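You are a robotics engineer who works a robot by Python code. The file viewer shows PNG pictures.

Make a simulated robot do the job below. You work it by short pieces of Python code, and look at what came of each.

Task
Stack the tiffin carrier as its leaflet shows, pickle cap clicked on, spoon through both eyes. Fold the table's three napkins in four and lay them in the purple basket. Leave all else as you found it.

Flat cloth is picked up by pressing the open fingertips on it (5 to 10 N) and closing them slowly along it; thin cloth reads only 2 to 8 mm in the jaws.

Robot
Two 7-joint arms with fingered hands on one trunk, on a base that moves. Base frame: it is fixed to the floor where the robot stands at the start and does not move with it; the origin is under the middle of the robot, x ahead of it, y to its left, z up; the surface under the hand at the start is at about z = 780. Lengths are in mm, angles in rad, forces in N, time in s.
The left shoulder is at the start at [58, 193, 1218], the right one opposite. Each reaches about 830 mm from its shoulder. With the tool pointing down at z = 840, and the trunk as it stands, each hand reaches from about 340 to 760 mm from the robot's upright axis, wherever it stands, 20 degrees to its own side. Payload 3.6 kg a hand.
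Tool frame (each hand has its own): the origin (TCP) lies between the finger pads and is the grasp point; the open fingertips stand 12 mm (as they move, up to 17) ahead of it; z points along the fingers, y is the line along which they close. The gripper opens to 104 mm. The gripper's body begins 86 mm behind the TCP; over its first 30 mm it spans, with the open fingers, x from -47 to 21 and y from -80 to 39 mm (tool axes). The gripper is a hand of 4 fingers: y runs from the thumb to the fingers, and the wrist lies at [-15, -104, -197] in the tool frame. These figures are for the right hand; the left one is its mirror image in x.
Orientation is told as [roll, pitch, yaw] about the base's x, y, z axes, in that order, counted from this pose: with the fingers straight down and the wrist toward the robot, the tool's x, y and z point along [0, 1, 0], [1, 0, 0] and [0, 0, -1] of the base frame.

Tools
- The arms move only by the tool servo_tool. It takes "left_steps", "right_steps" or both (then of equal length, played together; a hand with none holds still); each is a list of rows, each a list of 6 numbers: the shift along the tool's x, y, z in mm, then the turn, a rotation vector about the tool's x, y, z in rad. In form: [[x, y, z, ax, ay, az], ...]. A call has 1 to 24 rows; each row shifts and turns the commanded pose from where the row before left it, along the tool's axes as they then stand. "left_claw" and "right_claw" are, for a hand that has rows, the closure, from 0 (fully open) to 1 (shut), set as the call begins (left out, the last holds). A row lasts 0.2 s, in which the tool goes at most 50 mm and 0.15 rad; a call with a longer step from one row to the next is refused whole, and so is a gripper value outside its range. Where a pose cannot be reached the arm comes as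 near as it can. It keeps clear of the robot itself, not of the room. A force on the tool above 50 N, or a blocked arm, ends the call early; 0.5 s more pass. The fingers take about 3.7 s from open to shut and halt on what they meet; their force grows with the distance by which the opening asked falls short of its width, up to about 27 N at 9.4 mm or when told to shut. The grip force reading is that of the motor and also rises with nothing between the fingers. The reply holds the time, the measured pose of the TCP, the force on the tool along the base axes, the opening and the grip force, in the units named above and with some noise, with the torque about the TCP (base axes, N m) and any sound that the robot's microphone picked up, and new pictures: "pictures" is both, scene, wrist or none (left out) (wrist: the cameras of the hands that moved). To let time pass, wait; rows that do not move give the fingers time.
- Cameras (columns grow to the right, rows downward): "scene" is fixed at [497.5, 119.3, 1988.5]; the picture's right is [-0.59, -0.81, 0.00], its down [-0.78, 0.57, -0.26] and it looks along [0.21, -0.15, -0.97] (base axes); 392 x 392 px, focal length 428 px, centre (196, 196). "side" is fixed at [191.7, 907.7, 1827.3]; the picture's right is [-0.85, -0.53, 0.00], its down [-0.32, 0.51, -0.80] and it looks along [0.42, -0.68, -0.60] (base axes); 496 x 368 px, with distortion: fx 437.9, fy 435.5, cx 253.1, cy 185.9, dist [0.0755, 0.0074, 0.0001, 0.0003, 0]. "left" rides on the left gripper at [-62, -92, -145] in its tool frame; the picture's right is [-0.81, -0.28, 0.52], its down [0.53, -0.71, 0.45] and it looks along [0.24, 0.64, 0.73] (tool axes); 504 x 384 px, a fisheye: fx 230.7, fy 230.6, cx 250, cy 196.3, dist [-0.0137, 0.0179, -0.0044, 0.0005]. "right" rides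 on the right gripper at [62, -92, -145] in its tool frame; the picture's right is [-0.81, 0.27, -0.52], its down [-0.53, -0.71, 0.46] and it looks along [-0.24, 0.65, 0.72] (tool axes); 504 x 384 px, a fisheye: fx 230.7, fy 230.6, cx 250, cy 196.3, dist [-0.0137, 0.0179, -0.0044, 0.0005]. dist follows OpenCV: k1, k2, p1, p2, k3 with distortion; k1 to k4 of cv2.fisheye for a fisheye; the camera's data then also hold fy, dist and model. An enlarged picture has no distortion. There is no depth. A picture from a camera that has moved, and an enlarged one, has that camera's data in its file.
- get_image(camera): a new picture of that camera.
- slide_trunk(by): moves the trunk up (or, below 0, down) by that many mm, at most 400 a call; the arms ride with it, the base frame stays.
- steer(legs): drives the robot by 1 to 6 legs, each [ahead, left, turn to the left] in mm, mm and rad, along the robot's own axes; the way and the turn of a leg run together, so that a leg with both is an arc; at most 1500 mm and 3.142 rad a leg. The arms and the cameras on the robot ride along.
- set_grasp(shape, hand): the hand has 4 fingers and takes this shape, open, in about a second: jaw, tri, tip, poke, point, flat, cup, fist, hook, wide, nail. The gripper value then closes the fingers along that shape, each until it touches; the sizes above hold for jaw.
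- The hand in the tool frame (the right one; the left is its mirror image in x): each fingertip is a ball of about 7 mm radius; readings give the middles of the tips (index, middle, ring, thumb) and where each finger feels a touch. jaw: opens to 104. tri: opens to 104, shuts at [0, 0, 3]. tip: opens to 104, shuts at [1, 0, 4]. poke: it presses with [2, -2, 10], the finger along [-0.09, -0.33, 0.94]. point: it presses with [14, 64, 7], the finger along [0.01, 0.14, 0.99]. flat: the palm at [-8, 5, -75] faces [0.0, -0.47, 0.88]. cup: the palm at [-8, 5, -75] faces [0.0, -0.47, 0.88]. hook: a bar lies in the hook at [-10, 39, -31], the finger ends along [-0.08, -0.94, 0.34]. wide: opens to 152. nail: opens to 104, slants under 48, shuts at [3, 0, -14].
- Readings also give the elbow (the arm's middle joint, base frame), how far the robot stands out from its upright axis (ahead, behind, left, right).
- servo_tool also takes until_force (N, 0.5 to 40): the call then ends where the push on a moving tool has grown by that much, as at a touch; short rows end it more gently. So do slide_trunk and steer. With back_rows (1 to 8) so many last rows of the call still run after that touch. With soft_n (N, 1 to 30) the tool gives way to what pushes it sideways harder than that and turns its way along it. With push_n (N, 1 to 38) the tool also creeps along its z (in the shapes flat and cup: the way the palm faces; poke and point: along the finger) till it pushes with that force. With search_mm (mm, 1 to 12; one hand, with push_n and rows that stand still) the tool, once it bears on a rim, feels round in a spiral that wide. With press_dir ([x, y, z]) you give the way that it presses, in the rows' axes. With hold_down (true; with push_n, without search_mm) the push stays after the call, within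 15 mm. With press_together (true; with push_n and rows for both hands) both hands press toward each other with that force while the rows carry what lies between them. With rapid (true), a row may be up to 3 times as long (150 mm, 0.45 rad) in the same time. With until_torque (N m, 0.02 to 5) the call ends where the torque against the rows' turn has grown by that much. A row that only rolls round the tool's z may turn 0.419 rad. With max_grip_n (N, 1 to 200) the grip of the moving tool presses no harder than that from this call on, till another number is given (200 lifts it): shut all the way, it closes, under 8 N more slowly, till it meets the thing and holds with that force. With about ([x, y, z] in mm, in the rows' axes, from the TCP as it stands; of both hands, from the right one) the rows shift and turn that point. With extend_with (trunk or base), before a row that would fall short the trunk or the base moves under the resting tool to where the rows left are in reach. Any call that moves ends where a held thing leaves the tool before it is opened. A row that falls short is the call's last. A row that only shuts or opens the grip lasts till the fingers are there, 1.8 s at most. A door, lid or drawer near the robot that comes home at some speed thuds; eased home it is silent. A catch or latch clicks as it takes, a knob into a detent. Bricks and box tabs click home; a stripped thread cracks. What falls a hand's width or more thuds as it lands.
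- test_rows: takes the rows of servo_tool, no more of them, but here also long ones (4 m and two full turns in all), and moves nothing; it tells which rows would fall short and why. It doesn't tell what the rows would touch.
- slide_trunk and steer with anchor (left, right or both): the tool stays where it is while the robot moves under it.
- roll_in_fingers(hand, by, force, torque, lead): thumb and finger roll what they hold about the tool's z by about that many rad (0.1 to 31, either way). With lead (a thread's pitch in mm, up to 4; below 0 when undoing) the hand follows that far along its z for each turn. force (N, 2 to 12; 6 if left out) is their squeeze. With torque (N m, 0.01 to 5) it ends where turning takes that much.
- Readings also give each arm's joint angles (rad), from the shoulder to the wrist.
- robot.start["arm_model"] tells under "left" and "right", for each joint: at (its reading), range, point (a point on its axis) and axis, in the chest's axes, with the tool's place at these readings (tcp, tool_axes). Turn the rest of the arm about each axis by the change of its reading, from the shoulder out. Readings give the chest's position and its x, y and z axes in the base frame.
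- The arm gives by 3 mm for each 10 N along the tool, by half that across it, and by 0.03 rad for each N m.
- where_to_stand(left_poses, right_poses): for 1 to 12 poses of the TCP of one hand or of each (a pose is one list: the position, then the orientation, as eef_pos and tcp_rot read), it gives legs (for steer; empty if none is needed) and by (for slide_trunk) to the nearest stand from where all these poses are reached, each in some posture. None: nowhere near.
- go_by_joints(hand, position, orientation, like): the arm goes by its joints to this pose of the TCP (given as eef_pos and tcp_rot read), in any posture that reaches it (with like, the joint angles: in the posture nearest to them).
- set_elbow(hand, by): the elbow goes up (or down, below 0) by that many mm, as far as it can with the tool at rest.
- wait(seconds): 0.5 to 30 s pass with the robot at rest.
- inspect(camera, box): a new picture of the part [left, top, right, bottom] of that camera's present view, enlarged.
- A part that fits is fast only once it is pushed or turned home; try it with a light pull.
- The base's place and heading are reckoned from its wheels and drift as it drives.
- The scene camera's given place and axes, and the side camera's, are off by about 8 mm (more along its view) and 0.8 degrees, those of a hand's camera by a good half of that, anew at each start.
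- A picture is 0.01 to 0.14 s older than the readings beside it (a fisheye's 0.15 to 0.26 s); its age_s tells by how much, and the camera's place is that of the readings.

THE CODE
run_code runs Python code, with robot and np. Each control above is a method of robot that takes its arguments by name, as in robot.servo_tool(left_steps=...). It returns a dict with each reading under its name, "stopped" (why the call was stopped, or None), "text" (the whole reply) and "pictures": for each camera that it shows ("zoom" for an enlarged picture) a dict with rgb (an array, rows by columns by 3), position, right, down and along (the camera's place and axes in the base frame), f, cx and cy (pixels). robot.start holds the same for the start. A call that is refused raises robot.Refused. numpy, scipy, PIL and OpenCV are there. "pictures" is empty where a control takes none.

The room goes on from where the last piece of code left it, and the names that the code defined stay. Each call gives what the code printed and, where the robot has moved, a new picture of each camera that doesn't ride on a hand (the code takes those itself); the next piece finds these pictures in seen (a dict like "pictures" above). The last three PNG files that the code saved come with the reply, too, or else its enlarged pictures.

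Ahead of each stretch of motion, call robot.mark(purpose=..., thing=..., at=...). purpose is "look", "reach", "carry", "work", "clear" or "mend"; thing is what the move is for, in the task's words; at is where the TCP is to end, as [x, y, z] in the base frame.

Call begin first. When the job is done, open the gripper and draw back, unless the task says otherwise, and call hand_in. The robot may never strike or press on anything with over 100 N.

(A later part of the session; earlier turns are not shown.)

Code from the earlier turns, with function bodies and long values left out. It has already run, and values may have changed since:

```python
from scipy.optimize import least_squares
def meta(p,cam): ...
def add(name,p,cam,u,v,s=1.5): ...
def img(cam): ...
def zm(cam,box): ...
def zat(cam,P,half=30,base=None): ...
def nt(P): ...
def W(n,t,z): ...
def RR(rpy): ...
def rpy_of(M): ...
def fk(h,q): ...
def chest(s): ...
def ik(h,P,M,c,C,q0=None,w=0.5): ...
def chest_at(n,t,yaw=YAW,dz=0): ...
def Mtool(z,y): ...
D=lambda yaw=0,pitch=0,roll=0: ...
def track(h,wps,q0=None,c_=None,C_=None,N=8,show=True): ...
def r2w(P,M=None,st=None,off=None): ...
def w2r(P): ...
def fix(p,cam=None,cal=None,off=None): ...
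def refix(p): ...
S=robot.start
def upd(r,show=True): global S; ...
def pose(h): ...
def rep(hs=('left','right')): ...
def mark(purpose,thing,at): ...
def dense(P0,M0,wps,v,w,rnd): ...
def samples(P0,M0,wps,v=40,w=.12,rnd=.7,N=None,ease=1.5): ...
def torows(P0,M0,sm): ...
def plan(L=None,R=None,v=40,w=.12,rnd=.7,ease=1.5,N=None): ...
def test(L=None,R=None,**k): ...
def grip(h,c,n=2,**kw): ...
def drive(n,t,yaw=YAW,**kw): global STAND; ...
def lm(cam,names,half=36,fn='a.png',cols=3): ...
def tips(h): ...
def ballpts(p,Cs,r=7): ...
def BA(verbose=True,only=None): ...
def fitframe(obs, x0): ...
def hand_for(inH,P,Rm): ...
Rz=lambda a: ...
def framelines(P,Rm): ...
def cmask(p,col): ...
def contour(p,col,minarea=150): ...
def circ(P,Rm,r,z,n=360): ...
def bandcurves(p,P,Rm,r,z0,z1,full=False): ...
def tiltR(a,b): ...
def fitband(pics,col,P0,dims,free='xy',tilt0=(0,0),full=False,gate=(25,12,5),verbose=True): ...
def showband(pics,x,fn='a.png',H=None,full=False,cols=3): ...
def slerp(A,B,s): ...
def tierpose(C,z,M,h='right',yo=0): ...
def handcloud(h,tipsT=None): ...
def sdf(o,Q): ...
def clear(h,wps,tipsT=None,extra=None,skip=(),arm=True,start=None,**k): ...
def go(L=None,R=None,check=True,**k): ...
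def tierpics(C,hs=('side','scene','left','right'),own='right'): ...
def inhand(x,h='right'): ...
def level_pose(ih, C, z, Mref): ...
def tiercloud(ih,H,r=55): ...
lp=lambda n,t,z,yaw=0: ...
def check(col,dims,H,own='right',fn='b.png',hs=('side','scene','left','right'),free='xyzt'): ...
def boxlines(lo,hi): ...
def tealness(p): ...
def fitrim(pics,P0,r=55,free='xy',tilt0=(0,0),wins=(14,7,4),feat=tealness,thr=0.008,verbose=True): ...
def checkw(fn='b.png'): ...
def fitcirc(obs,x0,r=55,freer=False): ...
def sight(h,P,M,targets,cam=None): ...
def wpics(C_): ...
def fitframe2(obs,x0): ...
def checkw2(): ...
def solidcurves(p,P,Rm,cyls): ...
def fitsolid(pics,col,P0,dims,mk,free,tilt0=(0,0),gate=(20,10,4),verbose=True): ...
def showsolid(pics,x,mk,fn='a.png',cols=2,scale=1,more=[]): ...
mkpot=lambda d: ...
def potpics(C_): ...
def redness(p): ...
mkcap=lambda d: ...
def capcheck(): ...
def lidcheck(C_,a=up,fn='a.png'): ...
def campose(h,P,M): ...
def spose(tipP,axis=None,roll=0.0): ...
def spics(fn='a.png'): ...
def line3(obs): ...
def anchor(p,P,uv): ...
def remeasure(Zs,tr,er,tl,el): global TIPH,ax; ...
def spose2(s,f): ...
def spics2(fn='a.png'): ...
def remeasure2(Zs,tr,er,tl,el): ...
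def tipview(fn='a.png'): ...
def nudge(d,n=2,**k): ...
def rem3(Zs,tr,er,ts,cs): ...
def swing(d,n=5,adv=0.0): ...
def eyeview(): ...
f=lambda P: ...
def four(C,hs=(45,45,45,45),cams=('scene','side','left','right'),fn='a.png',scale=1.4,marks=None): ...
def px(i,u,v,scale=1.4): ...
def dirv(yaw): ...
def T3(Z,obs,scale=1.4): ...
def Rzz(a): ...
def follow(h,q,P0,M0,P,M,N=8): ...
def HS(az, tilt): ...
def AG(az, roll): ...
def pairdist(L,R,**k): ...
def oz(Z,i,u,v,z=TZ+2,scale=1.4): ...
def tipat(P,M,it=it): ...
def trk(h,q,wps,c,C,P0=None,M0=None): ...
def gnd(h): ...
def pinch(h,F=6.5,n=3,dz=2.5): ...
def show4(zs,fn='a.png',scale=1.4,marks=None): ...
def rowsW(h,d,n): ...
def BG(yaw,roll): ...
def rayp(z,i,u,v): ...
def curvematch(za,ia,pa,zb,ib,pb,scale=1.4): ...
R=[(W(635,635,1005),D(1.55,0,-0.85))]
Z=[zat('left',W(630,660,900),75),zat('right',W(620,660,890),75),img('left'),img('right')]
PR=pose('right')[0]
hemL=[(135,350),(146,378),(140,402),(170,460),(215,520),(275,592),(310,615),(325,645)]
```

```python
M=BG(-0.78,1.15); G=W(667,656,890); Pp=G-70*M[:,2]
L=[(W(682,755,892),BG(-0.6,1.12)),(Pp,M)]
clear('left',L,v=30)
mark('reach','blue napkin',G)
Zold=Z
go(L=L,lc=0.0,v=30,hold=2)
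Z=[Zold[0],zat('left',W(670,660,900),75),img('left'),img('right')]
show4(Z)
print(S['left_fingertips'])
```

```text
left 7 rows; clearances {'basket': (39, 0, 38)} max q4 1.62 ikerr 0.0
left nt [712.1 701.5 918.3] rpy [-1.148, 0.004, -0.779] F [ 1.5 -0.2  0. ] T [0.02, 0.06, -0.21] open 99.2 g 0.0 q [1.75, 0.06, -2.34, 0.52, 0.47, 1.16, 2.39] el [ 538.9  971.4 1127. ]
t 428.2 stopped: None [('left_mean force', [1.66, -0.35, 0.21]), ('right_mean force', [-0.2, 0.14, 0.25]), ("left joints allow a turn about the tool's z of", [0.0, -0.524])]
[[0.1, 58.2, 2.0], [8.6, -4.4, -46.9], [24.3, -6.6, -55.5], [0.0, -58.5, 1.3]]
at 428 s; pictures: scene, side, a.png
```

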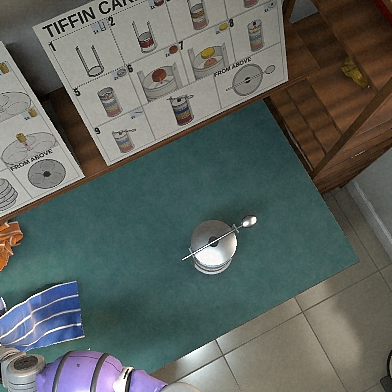

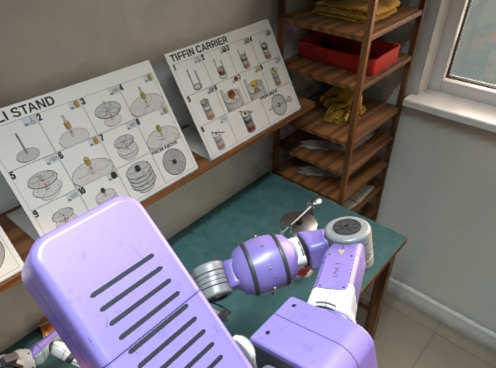

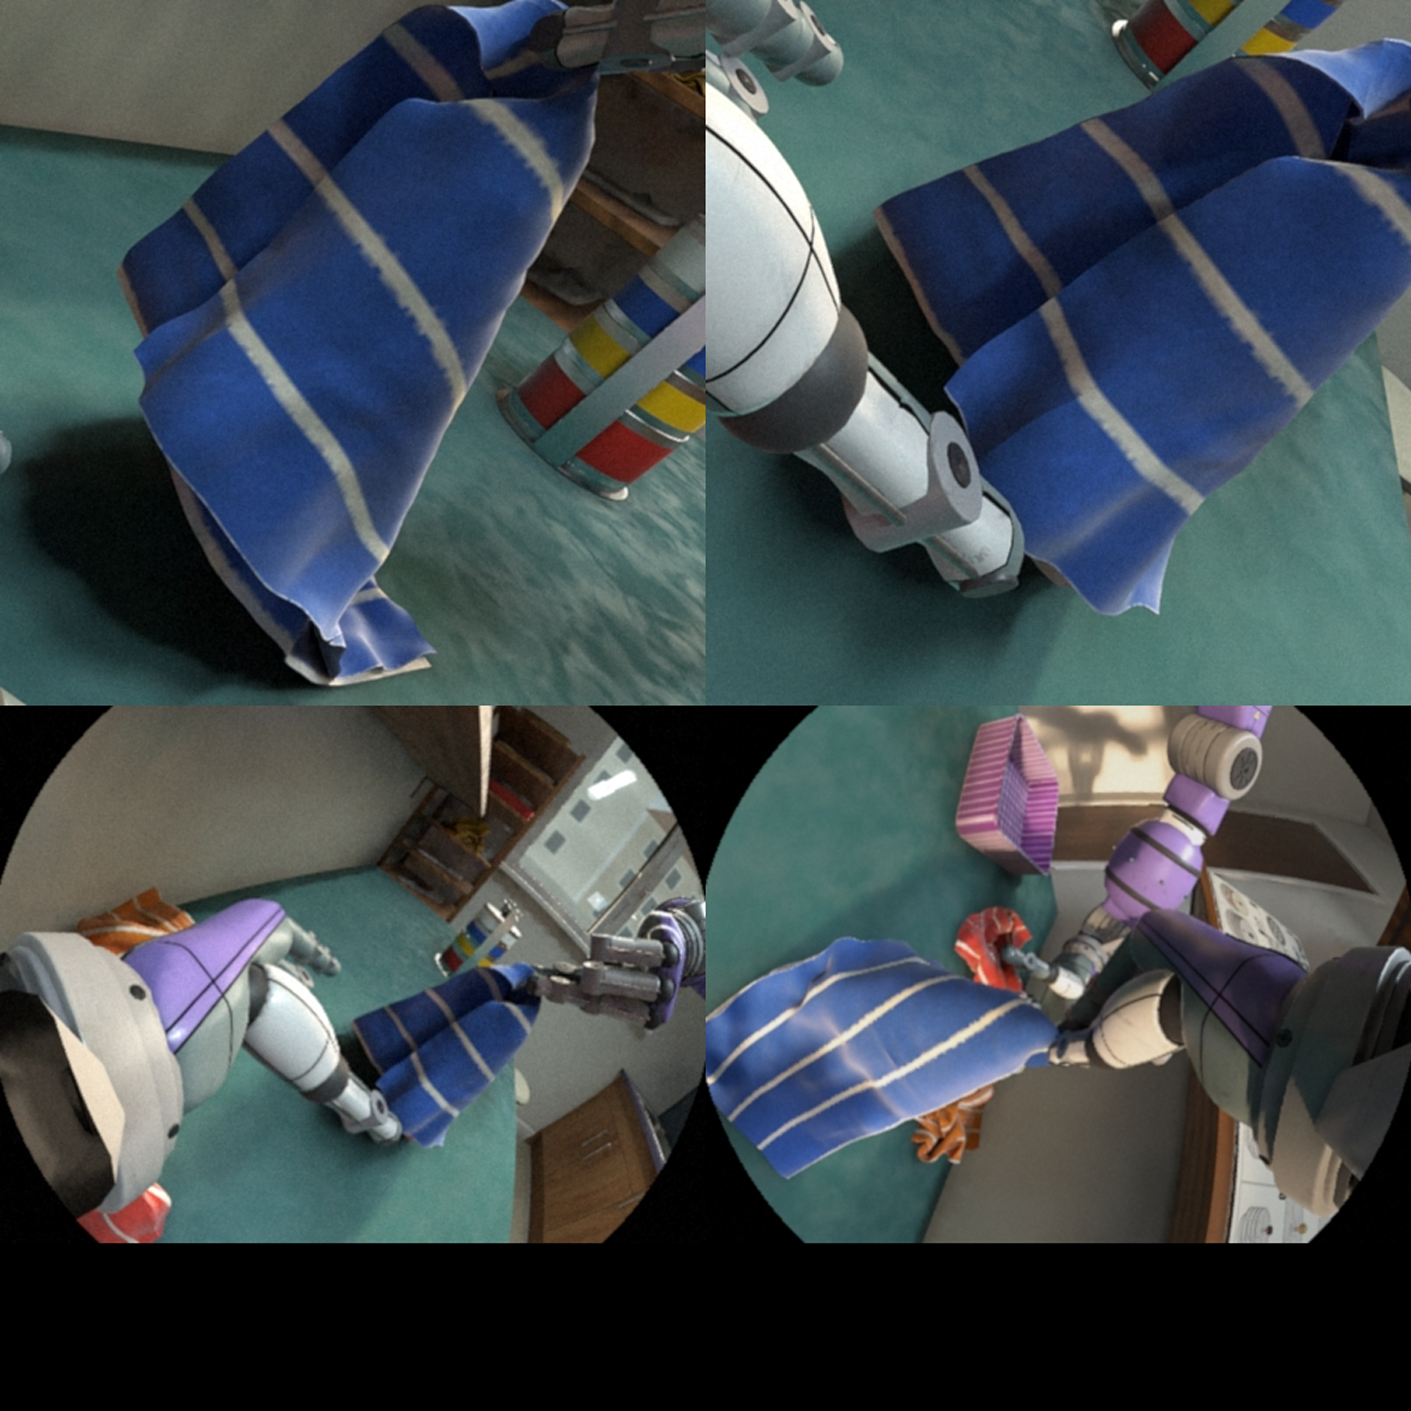

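```python
pts={}
for nm,a,b in [('top',(135,350),(945,389)),('top1',(230,283),(1048,303)),('top2',(322,180),(1168,217)),('top3',(474,102),(1340,165)),('low',(119,268),(876,211)),('low1',(187,203),(971,167)),('low2',(275,125),(1091,122)),('low3',(392,30),(1243,60)),('topb',(236,322),(1083,392))]:
    print(nm,end=' '); pts[nm]=T3(Z,{0:a,1:b})
print('lowhem'); _=curvematch(Z[0],0,[(128,295),(140,320),(148,335)],Z[1],1,[(876,211),(900,265),(935,325),(960,362)])
print('low1 stripe'); _=curvematch(Z[0],0,[(205,228),(228,272)],Z[1],1,[(971,167),(1005,220),(1052,288)])
print('tophem'); _=curvematch(Z[0],0,[(146,378),(140,402)],Z[1],1,[(945,389),(965,425),(985,480)])
P,M=pose('left')
for k,v in pts.items(): print(k,(M.T@(v-P)).round())
```

```text
top [670.2 673.5 873.4] [0.5, 0.5]
top1 [664.8 656.3 904. ] [0.5, 0.5]
top2 [661.6 654.5 944. ] [0.1, 0.1]
top3 [643.9 648.7 979.4] [0.8, 0.8]
low [713.5 632.4 870.4] [0.4, 0.4]
low1 [702.3 637.1 907.5] [0.6, 0.6]
low2 [688.9 643.5 945. ] [0.1, 0.1]
low3 [675.2 645.7 982.2] [0.2, 0.2]
topb [648.5 675.2 904.1] [0.6, 0.6]
lowhem
(128, 295) -> (897, 258) [700. 641. 869.] 0.0
(140, 320) -> (880, 220) [709. 603. 846.] 0.0
(148, 335) -> (951, 349) [674. 663. 875.] 0.0
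low1 stripe
(205, 228) -> (999, 211) [689. 643. 907.] 0.0
(228, 272) -> (1024, 248) [675. 637. 899.] 0.0
tophem
(146, 378) -> (962, 419) [661. 674. 869.] 0.5
(140, 402) -> (985, 480) [651. 689. 872.] 0.5
top [ 21. -10.  63.]
top1 [-14.  -2.  65.]
top2 [-52.  -3.  52.]
top3 [-91. -12.  53.]
low [24. 50. 64.]
low1 [-12.  38.  52.]
low2 [-48.  24.  42.]
low3 [-85.  13.  34.]
topb [-13. -27.  64.]
at 428 s; pictures: none, as the robot has not moved
```

```python
R=[(W(530,650,995),D(1.85,0,-0.3))]
L=[(W(690,750,912),BG(-0.72,1.12)),(W(615,785,895),BG(-0.65,1.1))]
clear('right',R,v=25); clear('left',L,v=25); test(L,R,v=25)
mark('work','blue napkin',R[-1][0])
go(L,R,v=25,hold=3)
Z=[zat('left',W(545,690,890),75),zat('right',W(540,680,890),75),img('left'),img('right')]
show4(Z)
```

```text
right 7 rows; clearances {} max q4 2.35 ikerr 0.0
left 8 rows; clearances {} max q4 1.47 ikerr 0.0
8 rows every row is in reach
left fingertips at the last pose, as now bent (base frame): [[772.0, 632.0, 894.0], [765.0, 710.0, 908.0], [774.0, 723.0, 898.0], [692.0, 717.0, 894.0]]
right fingertips at the last pose, as now bent (base frame): [[627.0, 564.0, 990.0], [618.0, 553.0, 1054.0], [632.0, 552.0, 1065.0], [629.0, 551.0, 991.0]]
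left nt [615.2 785.1 894.7] rpy [-1.106, -0.005, -0.648] F [ 1.4  0.2 -0.1] T [-0.02, 0.07, -0.17] open 99.2 g 0.1 q [1.8, 0.65, -2.15, 1.47, 0.29, 0.62, 2.14] el [ 499.6 1144.5 1155. ]
right nt [529.5 649.4 995.2] rpy [-0.295, 0.003, 1.853] F [-0.   0.1  0.3] T [-0.04, 0.0, -0.02] open 0.0 g 20.1 q [1.9, 1.27, -1.59, 2.3, 1.86, -0.91, -1.07] el [ 344.3  304.9 1207. ]
t 430.7 stopped: None [('left_mean force', [1.46, -0.03, 0.13]), ('right_mean force', [-0.06, 0.14, 0.33]), ("left joints allow a turn about the tool's z of", [1.222, -0.698]), ("right joints allow a turn about the tool's z of", [0.524, -3.142])]
at 431 s; pictures: scene, side, a.png
```

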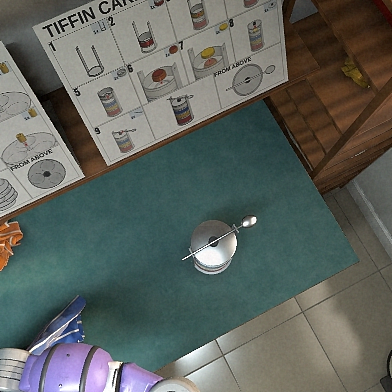

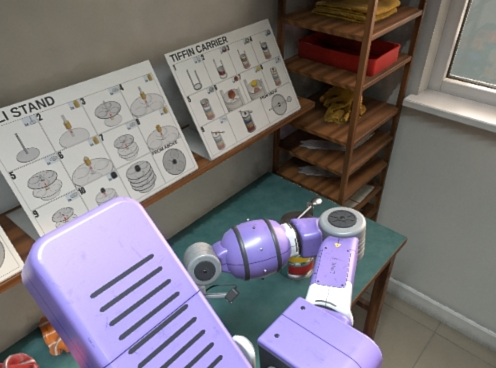

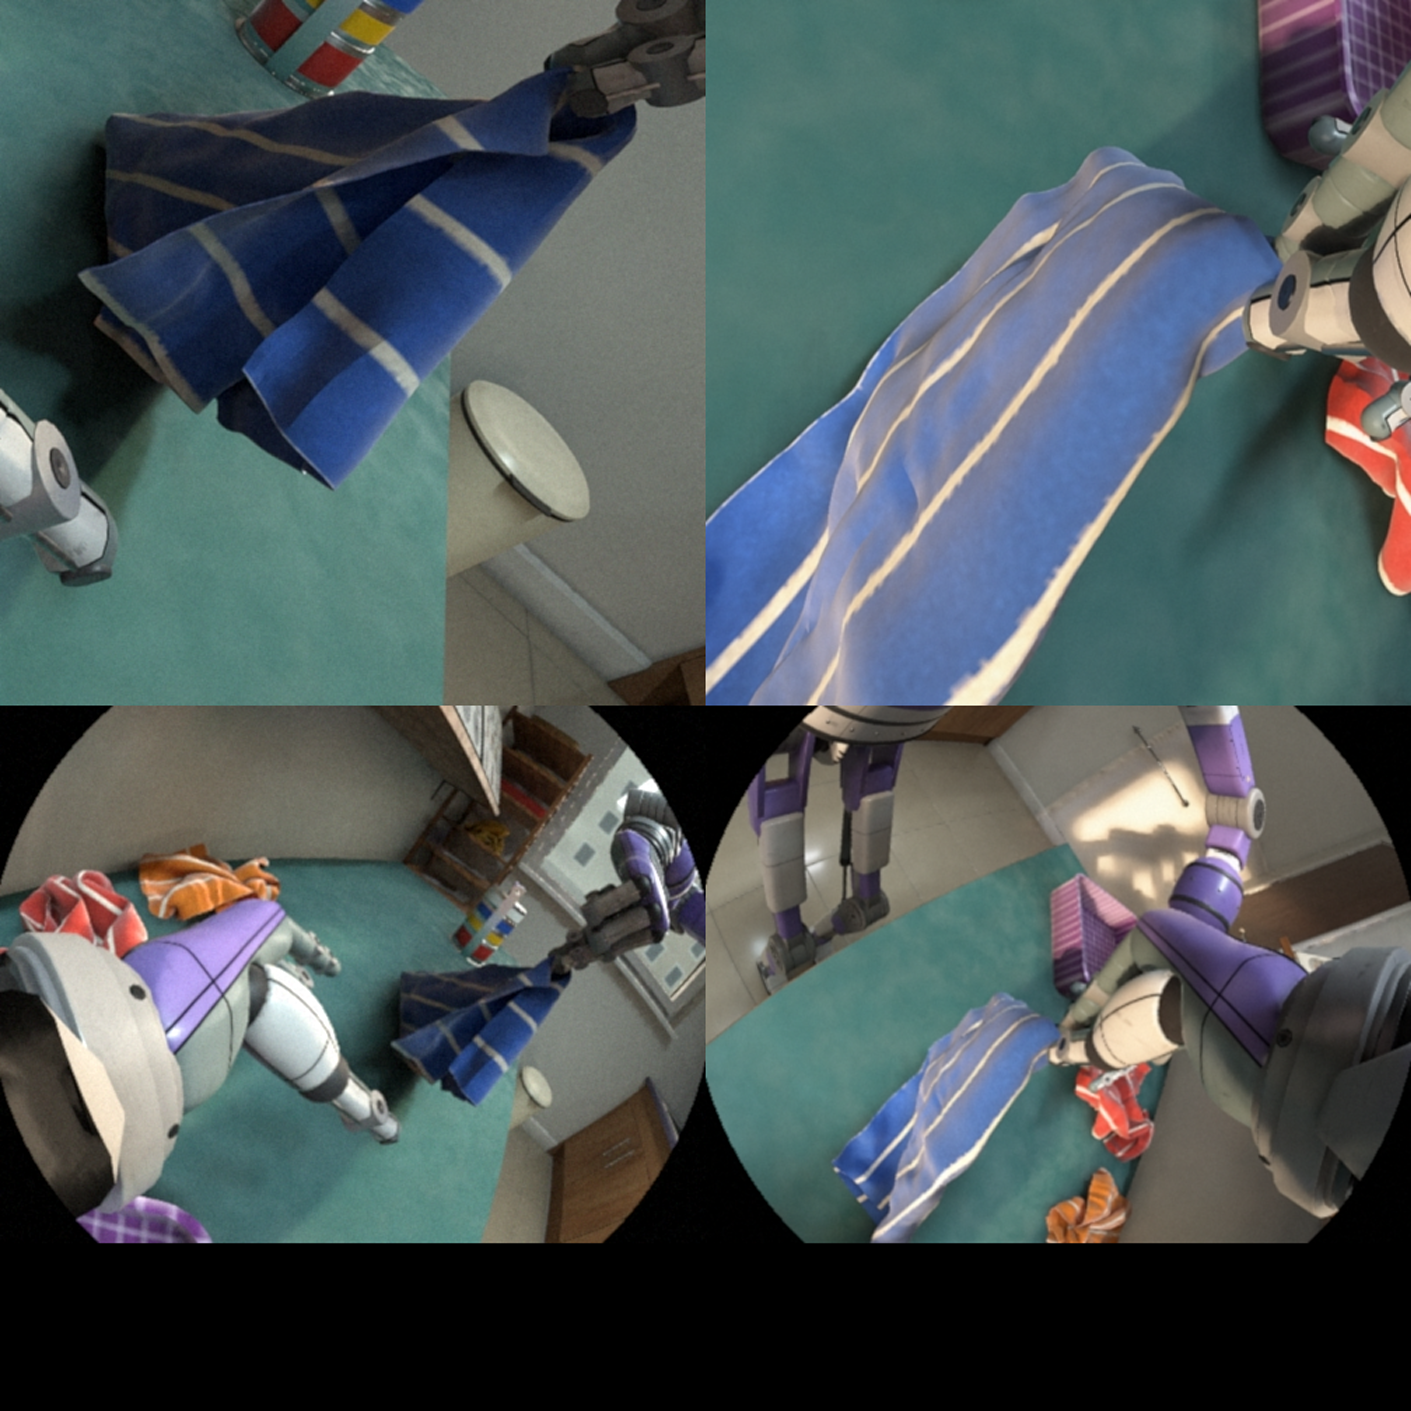

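```python
PR=pose('right')[0]
def chain(z,i,uvs,ds,P0,d0,s0s=(230,260,290)):
    rs=[rayp(z,i,*uv) for uv in uvs]; sols=[]
    import itertools
    for st in itertools.product(s0s,repeat=len(uvs)):
        def res(s):
            Q=[c+d*x for (c,d),x in zip(rs,s)]
            r=[np.linalg.norm(Q[k+1]-Q[k])-ds[k] for k in range(len(ds))]+[.4*(np.linalg.norm(Q[k]-P0)-d0[k]) for k in range(len(Q))]
            r+=[.12*x for k in range(1,len(Q)-1) for x in (Q[k+1]-2*Q[k]+Q[k-1])]
            return r
        s=least_squares(res,st)
        if not any(np.abs(s.x-o[1]).max()<3 for o in sols): sols.append((s.cost,s.x))
    for cst,x in sorted(sols,key=lambda a:a[0])[:3]: print(round(cst,1),x.round(),[nt(c+d*y).round().tolist() for (c,d),y in zip(rs,x)])
chain(Z[0],0,[(82,275),(198,225),(322,185),(442,122)],[39,39.3,39.3],PR,[157,119,81,47])
chain(Z[0],0,[(245,372),(322,292),(413,199),(552,147)],[36,39.3,39.3],PR,[137,102,66,30])
print(nt(Z[0]['position']))
Zq=[zat('left',W(560,690,870),45),zat('scene',W(600,520,800),45),zat('right',W(600,480,790),50),zat('left',W(600,480,790),40)]
show4(Zq)
```

```text
4.3 [253. 257. 266. 276.] [[596.0, 728.0, 871.0], [581.0, 706.0, 899.0], [562.0, 686.0, 927.0], [550.0, 668.0, 960.0]]
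3.1 [282. 274. 271. 279.] [[537.0, 703.0, 869.0], [539.0, 693.0, 904.0], [541.0, 681.0, 940.0], [525.0, 668.0, 973.0]]
3.8 [237. 255. 267. 279.] [[547.0, 739.0, 893.0], [543.0, 709.0, 912.0], [541.0, 684.0, 941.0], [525.0, 668.0, 973.0]]
[ 603.4  931.7 1020.1]
at 432 s; pictures: a.png
```

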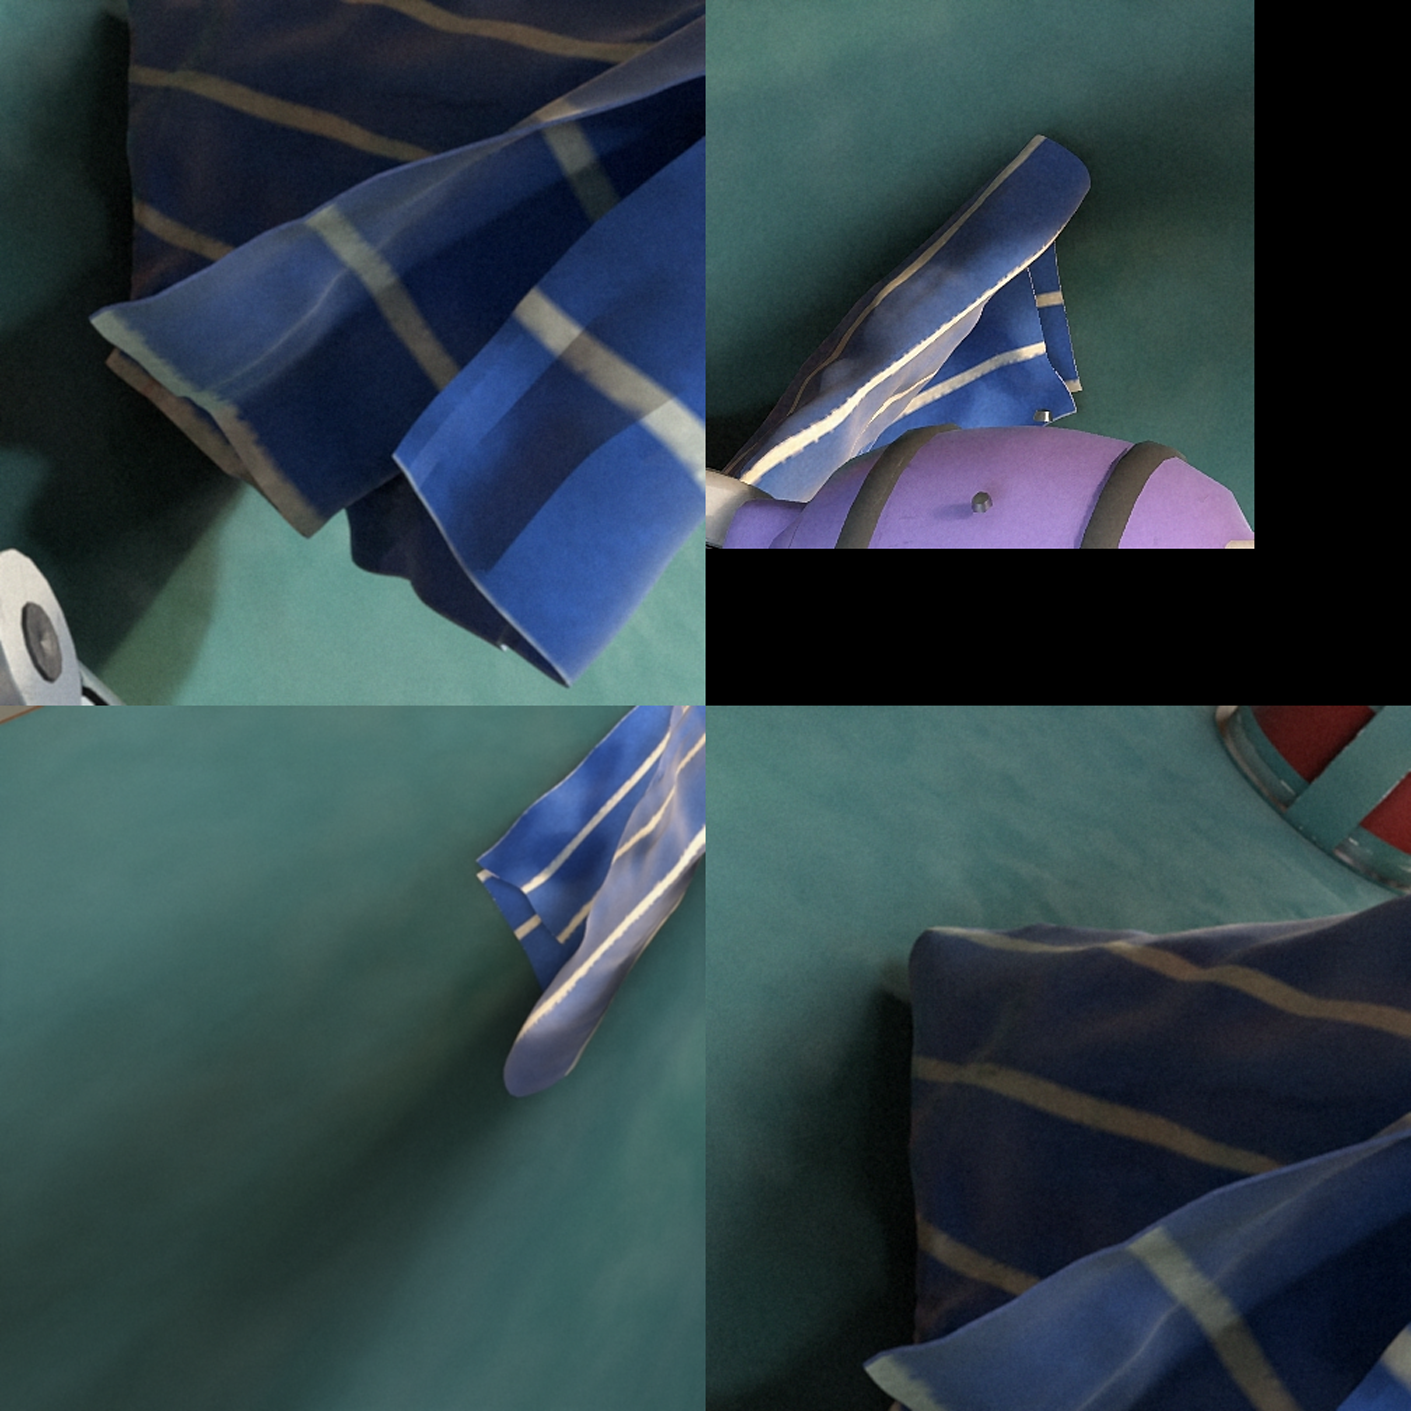

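```python
M=BG(-0.7,0.8); G=W(586,716,884); Pp=G-50*M[:,2]
L=[(Pp,M)]
clear('left',L,v=25); print(nt(Pp))
mark('reach','blue napkin',G)
Zold=Z
go(L=L,lc=1-38/104,v=25,hold=3)
Z=[Zold[0],zat('left',W(565,705,895),75),img('left'),img('right')]
show4(Z)
print(S['left_fingertips'])
```

```text
left 5 rows; clearances {} max q4 1.7 ikerr 0.0
[609.1 743.4 918.8]
left nt [609.  744.  918.3] rpy [-0.803, 0.002, -0.706] F [0.9 0.1 0.1] T [0.0, 0.08, -0.11] open 33.5 g 0.2 q [2.07, 0.53, -2.28, 1.7, 0.2, 0.28, 2.22] el [ 523.3 1114.7 1224. ]
t 434.2 stopped: None [('left_mean force', [0.91, -0.08, 0.05]), ('right_mean force', [0.01, 0.09, 0.32]), ("left joints allow a turn about the tool's z of", [1.745, -0.524])]
[[-0.3, 25.2, 3.8], [8.6, -4.4, -46.9], [24.3, -6.6, -55.5], [0.5, -25.8, 2.7]]
at 434 s; pictures: scene, side, a.png
```

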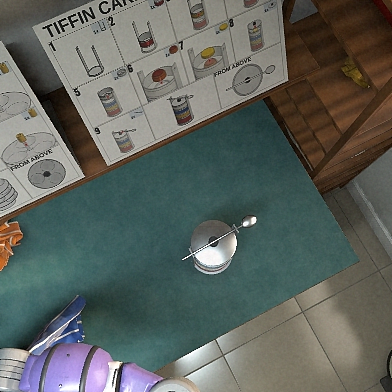

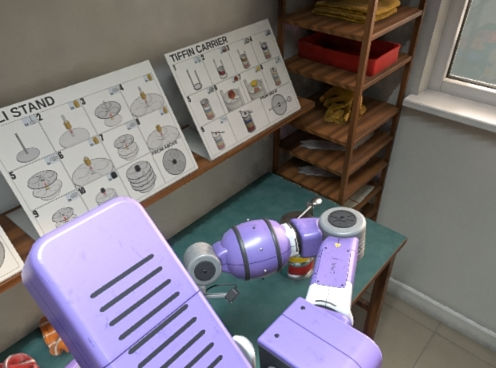

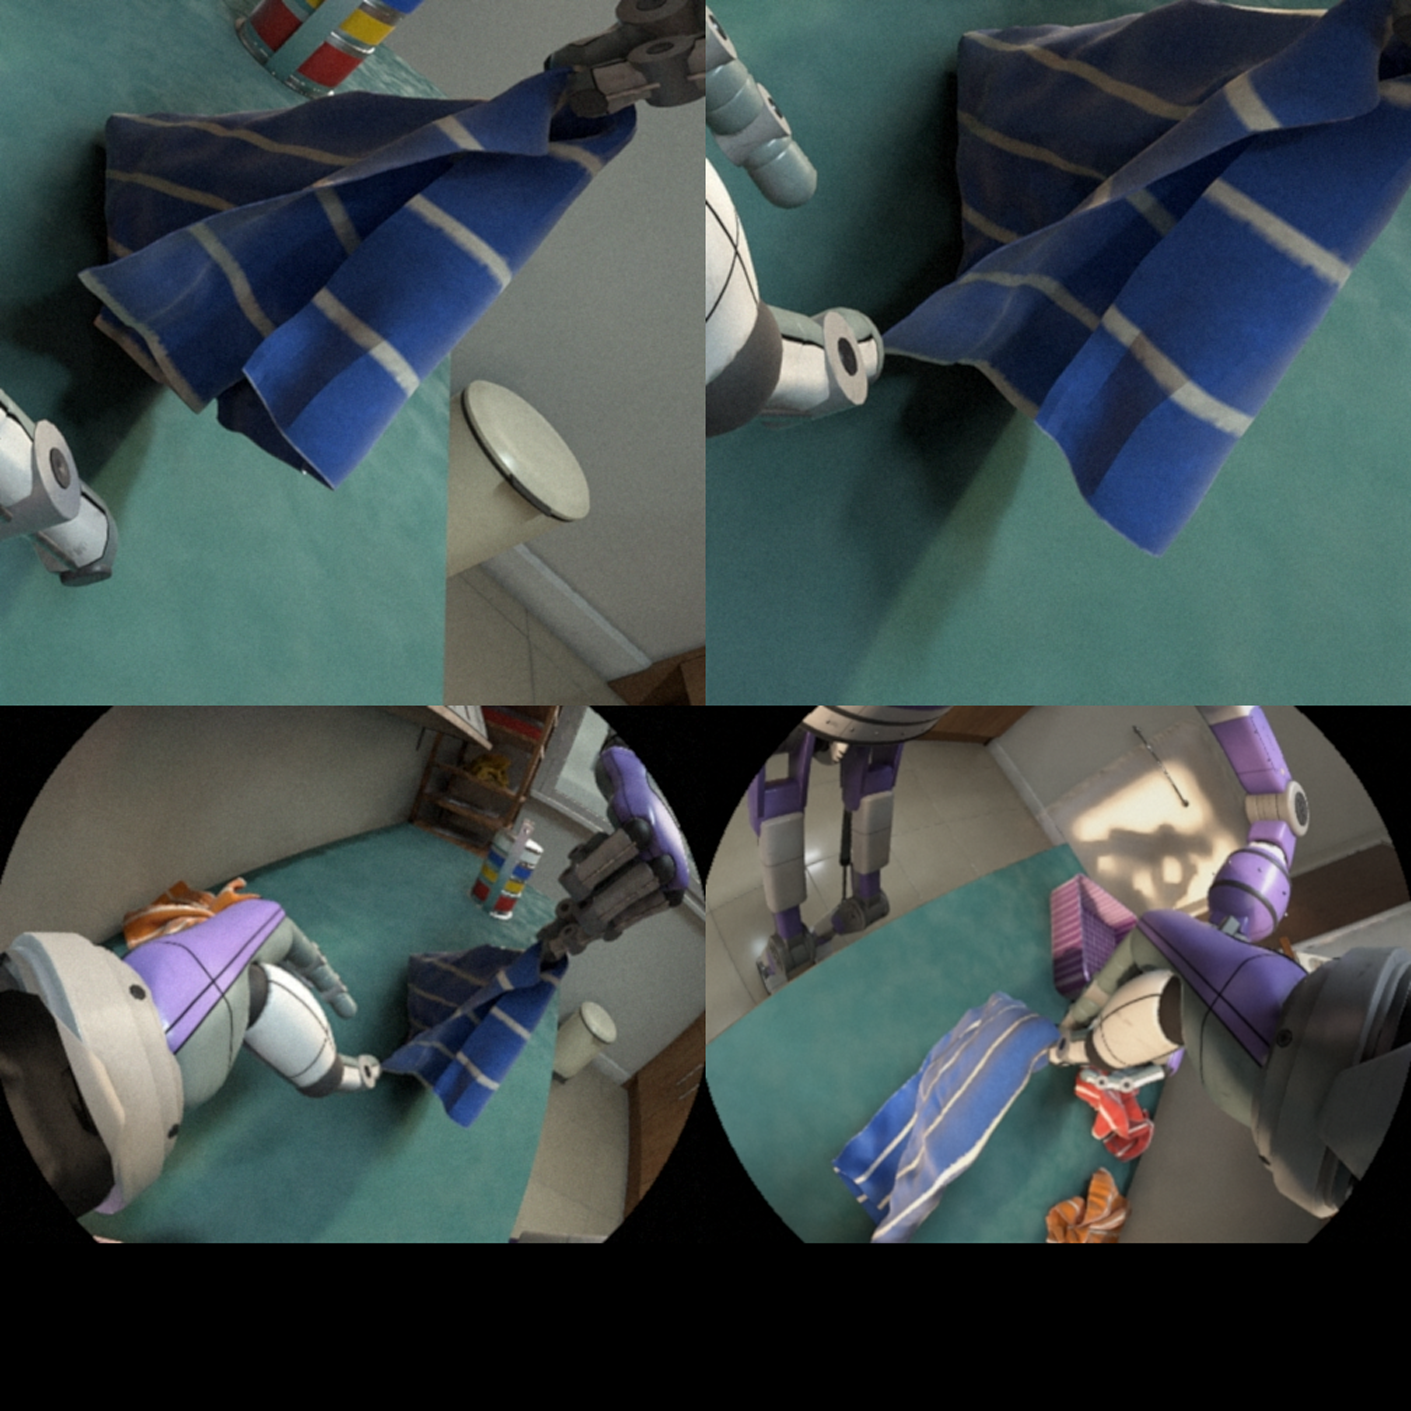

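```python
pts={}
for nm,a,b in [('top',(245,372),(1036,418)),('top1',(322,292),(1108,310)),('top2',(413,199),(1212,185)),('topbulge',(333,488),(1158,555)),('topb1',(412,388),(1248,428)),('low',(80,274),(878,345)),('low1',(198,225),(965,278)),('low2',(322,185),(1100,190)),('low3',(442,122),(1235,85)),('lowh',(140,327),(965,362))]:
    print(nm,end=' '); pts[nm]=T3(Z,{0:a,1:b})
print('lowhem'); _=curvematch(Z[1],1,[(910,355),(950,363),(985,367),(1010,392),(1030,412)],Z[0],0,[(80,274),(105,305),(140,327),(165,372),(200,412)])
print('low1 stripe'); _=curvematch(Z[1],1,[(1000,278),(1035,280),(1060,297),(1092,322)],Z[0],0,[(198,225),(228,262),(245,300),(270,332)])
print('tophem'); _=curvematch(Z[1],1,[(1058,445),(1085,500),(1120,530)],Z[0],0,[(245,372),(280,430),(333,488)])
```

```text
top [542.7 719.6 880.4] [1.1, 1.1]
top1 [542.9 701.6 908.3] [1.5, 1.5]
top2 [540.7 679.6 940.1] [0.3, 0.3]
topbulge [506.3 730.6 879.1] [0.5, 0.5]
topb1 [506.6 706.9 906.7] [0.3, 0.3]
low [591.3 712.7 858.3] [4.9, 4.9]
low1 [578.8 711.  901.2] [2.4, 2.4]
low2 [561.4 686.8 927.5] [0.5, 0.5]
low3 [549.7 669.5 960. ] [0.2, 0.2]
lowh [564.7 689.3 842.8] [2.3, 2.3]
lowhem
(910, 355) -> (119, 314) [577. 708. 855.] 0.0
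(950, 363) -> (143, 332) [567. 698. 849.] 0.0
(985, 367) -> (154, 352) [555. 679. 832.] 0.1
(1010, 392) -> (170, 378) [545. 679. 828.] 0.1
(1030, 412) -> (186, 395) [537. 682. 829.] 0.1
low1 stripe
(1000, 278) -> (220, 252) [569. 697. 893.] 0.1
(1035, 280) -> (232, 270) [560. 681. 881.] 0.0
(1060, 297) -> (241, 292) [550. 674. 874.] 0.0
(1092, 322) -> (260, 319) [539. 671. 869.] 0.1
tophem
(1058, 445) -> (256, 390) [536. 721. 879.] 0.0
(1085, 500) -> (280, 430) [527. 731. 881.] 0.2
(1120, 530) -> (306, 458) [517. 732. 881.] 0.1
at 434 s; pictures: none, as the robot has not moved
```

```python
M=BG(-0.66,0.85); G=W(581,706,874)-2*M[:,2]
L=[(G-22*M[:,2]+3*M[:,1],M),(G,M)]
clear('left',L,v=15); test(L=L,v=15)
```

```text
left 6 rows; clearances {} max q4 1.7 ikerr 0.0
6 rows every row is in reach
left fingertips at the last pose, as now bent (base frame): [[703.0, 583.0, 873.0], [716.0, 634.0, 900.0], [727.0, 648.0, 894.0], [669.0, 621.0, 874.0]]
at 434 s; pictures: scene, side
```

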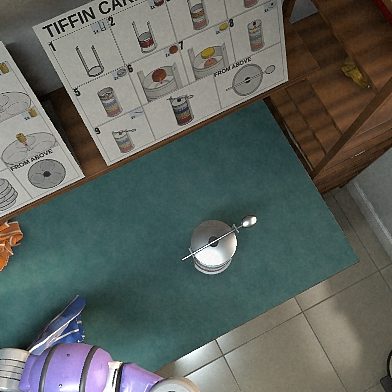

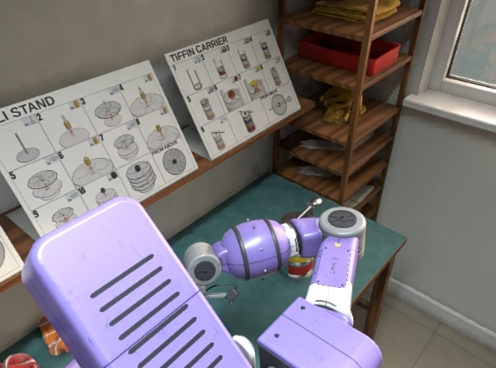

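```python
mark('mend','blue napkin',G)
go(L=L,v=15,hold=1,show=False)
Za=zat('left',G,40)
upd(robot.servo_tool(left_steps=[[0]*6],left_claw=1.0,max_grip_n=15),False); rep(['left']); print(S['left_fingertips'])
Z=[Za,zat('left',G,40),zat('left',W(565,705,895),75),img('right')]
show4(Z)
```

```text
left nt [582.1 707.1 875.6] rpy [-0.843, 0.005, -0.662] F [1.1 0.1 0.3] T [0.03, 0.07, -0.13] open 0.0 g 10.8 q [1.87, 0.5, -2.17, 1.7, 0.21, 0.13, 2.15] el [ 524.  1103.7 1169. ]
t 437.6 stopped: None [('left_mean force', [1.06, 0.0, 0.25]), ('right_mean force', [0.0, 0.07, 0.32]), ("left joints allow a turn about the tool's z of", [1.745, -0.698])]
[[-1.6, 6.1, 4.9], [8.6, -4.4, -46.9], [24.3, -6.6, -55.5], [-0.2, -7.5, 4.8]]
at 438 s; pictures: scene, side, a.png
```

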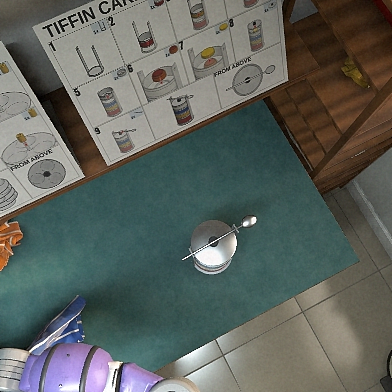

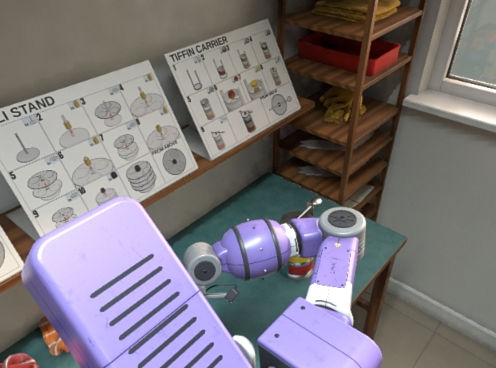

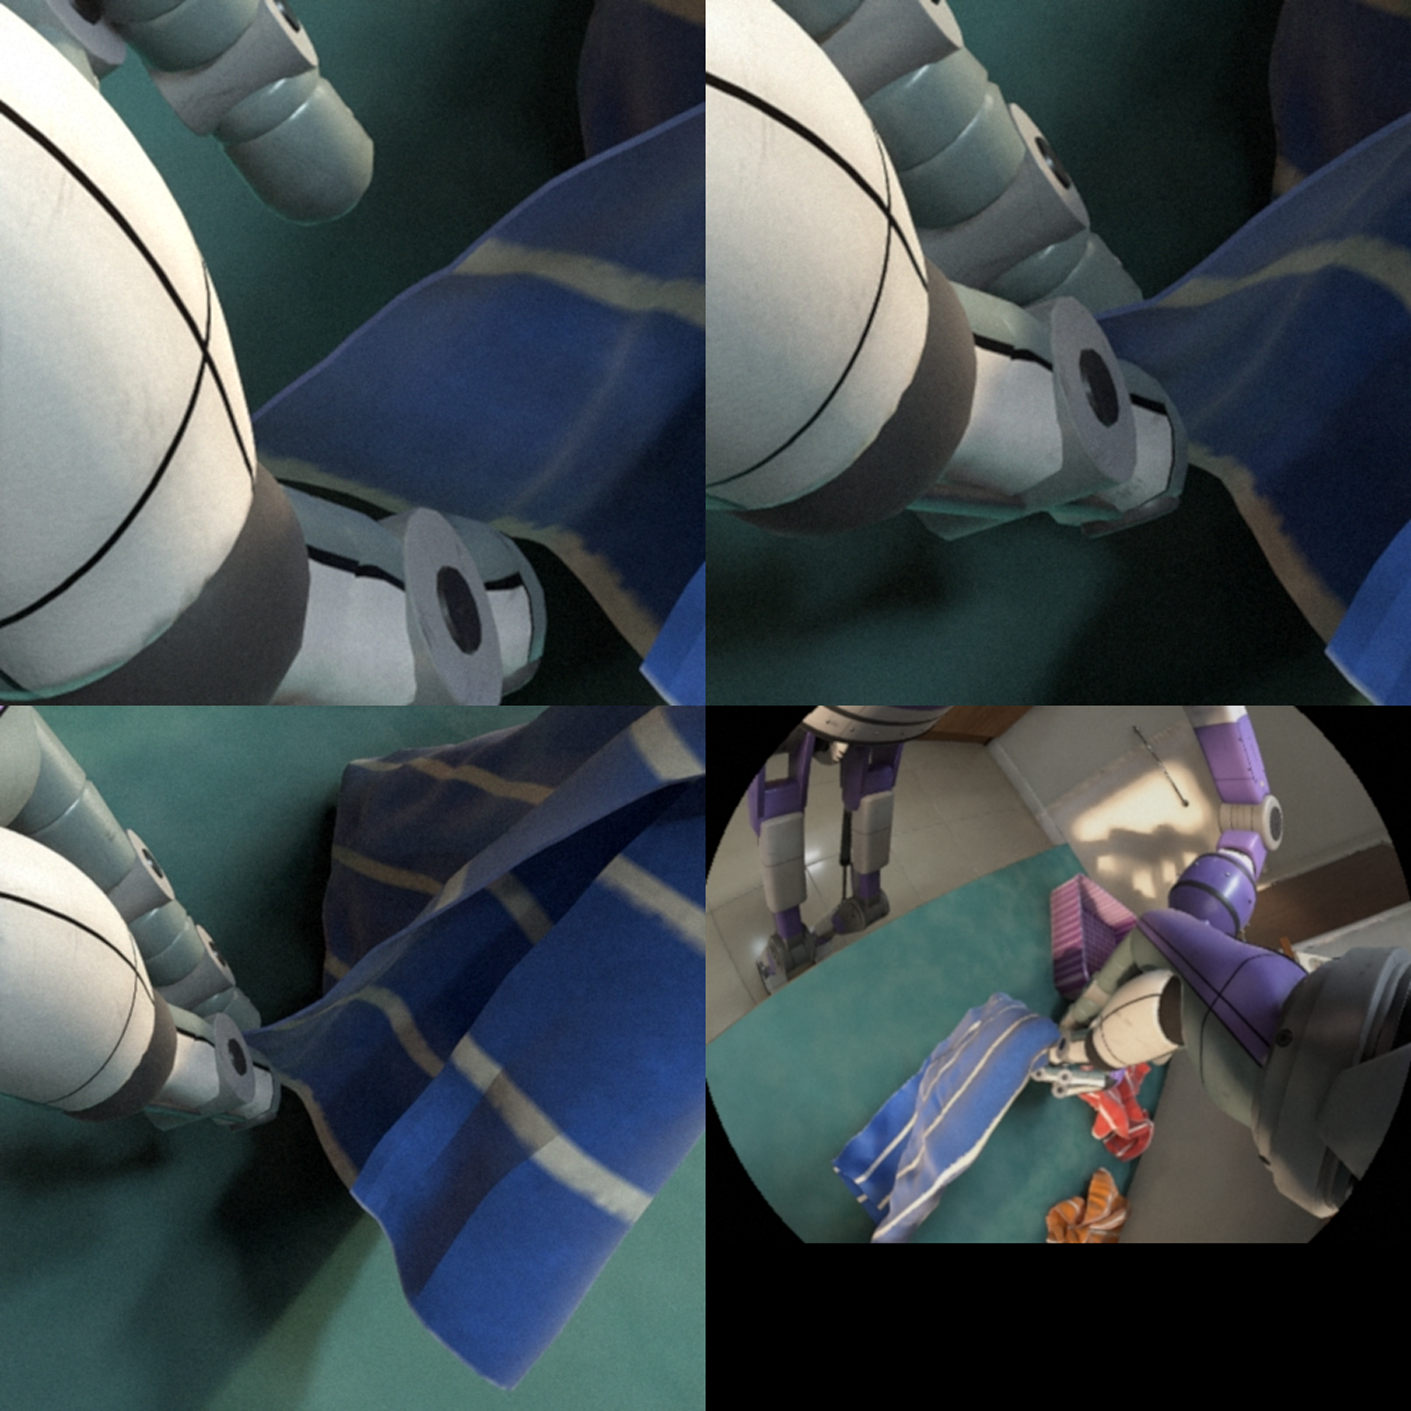

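```python
def BR(yaw,roll): return D(yaw,0,roll)   # right hand, y=dirv(yaw), leaning to its left
L1=[(W(590,750,915),BG(-0.55,0.8)),(W(572,765,995),BG(-0.4,0.7))]
pairdist(L1,[pose('right')],v=30)
L2=[(W(550,790,1195),BG(0,0.25))]
R2=[(W(525,590,1010),D(1.4,0,0)),(W(540,620,915),BR(0.2,0.9))]
clear('left',L1+L2); clear('right',R2); test(L1+L2,R2)
```

```text
[141, 139, 138, 131, 124, 122, 123]
left 11 rows; clearances {} max q4 2.39 ikerr 0.0
right 19 rows; clearances {} max q4 2.29 ikerr 0.0
19 rows every row is in reach
left fingertips at the last pose, as now bent (base frame): [[675.0, 689.0, 1191.0], [670.0, 715.0, 1243.0], [670.0, 732.0, 1247.0], [663.0, 693.0, 1190.0]]
right fingertips at the last pose, as now bent (base frame): [[641.0, 530.0, 912.0], [632.0, 474.0, 945.0], [631.0, 458.0, 936.0], [628.0, 528.0, 912.0]]
at 438 s; pictures: scene, side
```

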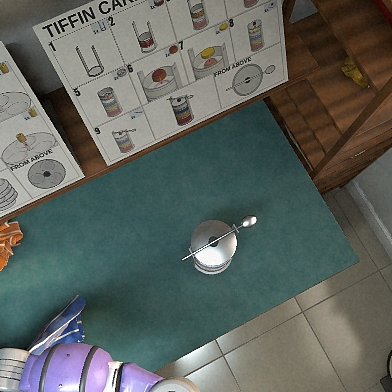

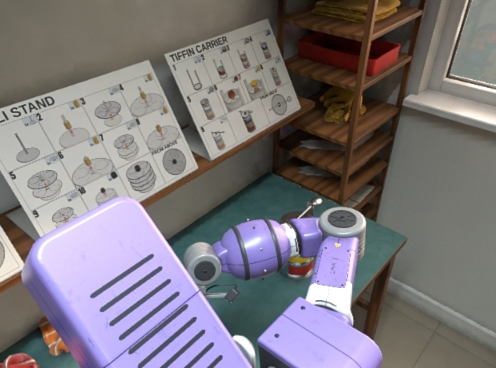

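```python
L1=[(W(585,755,920),BG(-0.5,0.8)),(W(525,775,990),BG(-0.2,0.7))]
pairdist(L1,[pose('right')],v=30); clear('left',L1,v=30)
mark('mend','blue napkin',L1[-1][0])
go(L=L1,v=30,hold=2)
Z=[zat('left',W(520,700,900),110),zat('right',W(520,680,900),110),img('left'),img('right')]
show4(Z)
```

```text
[140, 138, 137, 129, 123, 124, 126]
left 7 rows; clearances {} max q4 2.49 ikerr 1.7
left nt [524.8 775.7 989.4] rpy [-0.702, -0.007, -0.194] F [ 0.8  0.4 -0.3] T [-0.06, 0.07, -0.13] open 0.0 g 14.8 q [2.11, 0.87, -2.12, 2.51, 0.29, -0.75, 2.29] el [ 465.1 1199.  1231. ]
t 440.2 stopped: None [('left_mean force', [0.94, 0.21, -0.14]), ('right_mean force', [-0.17, 0.09, 0.3]), ("left joints allow a turn about the tool's z of", [5.76, 0.0])]
at 441 s; pictures: scene, side, a.png
```

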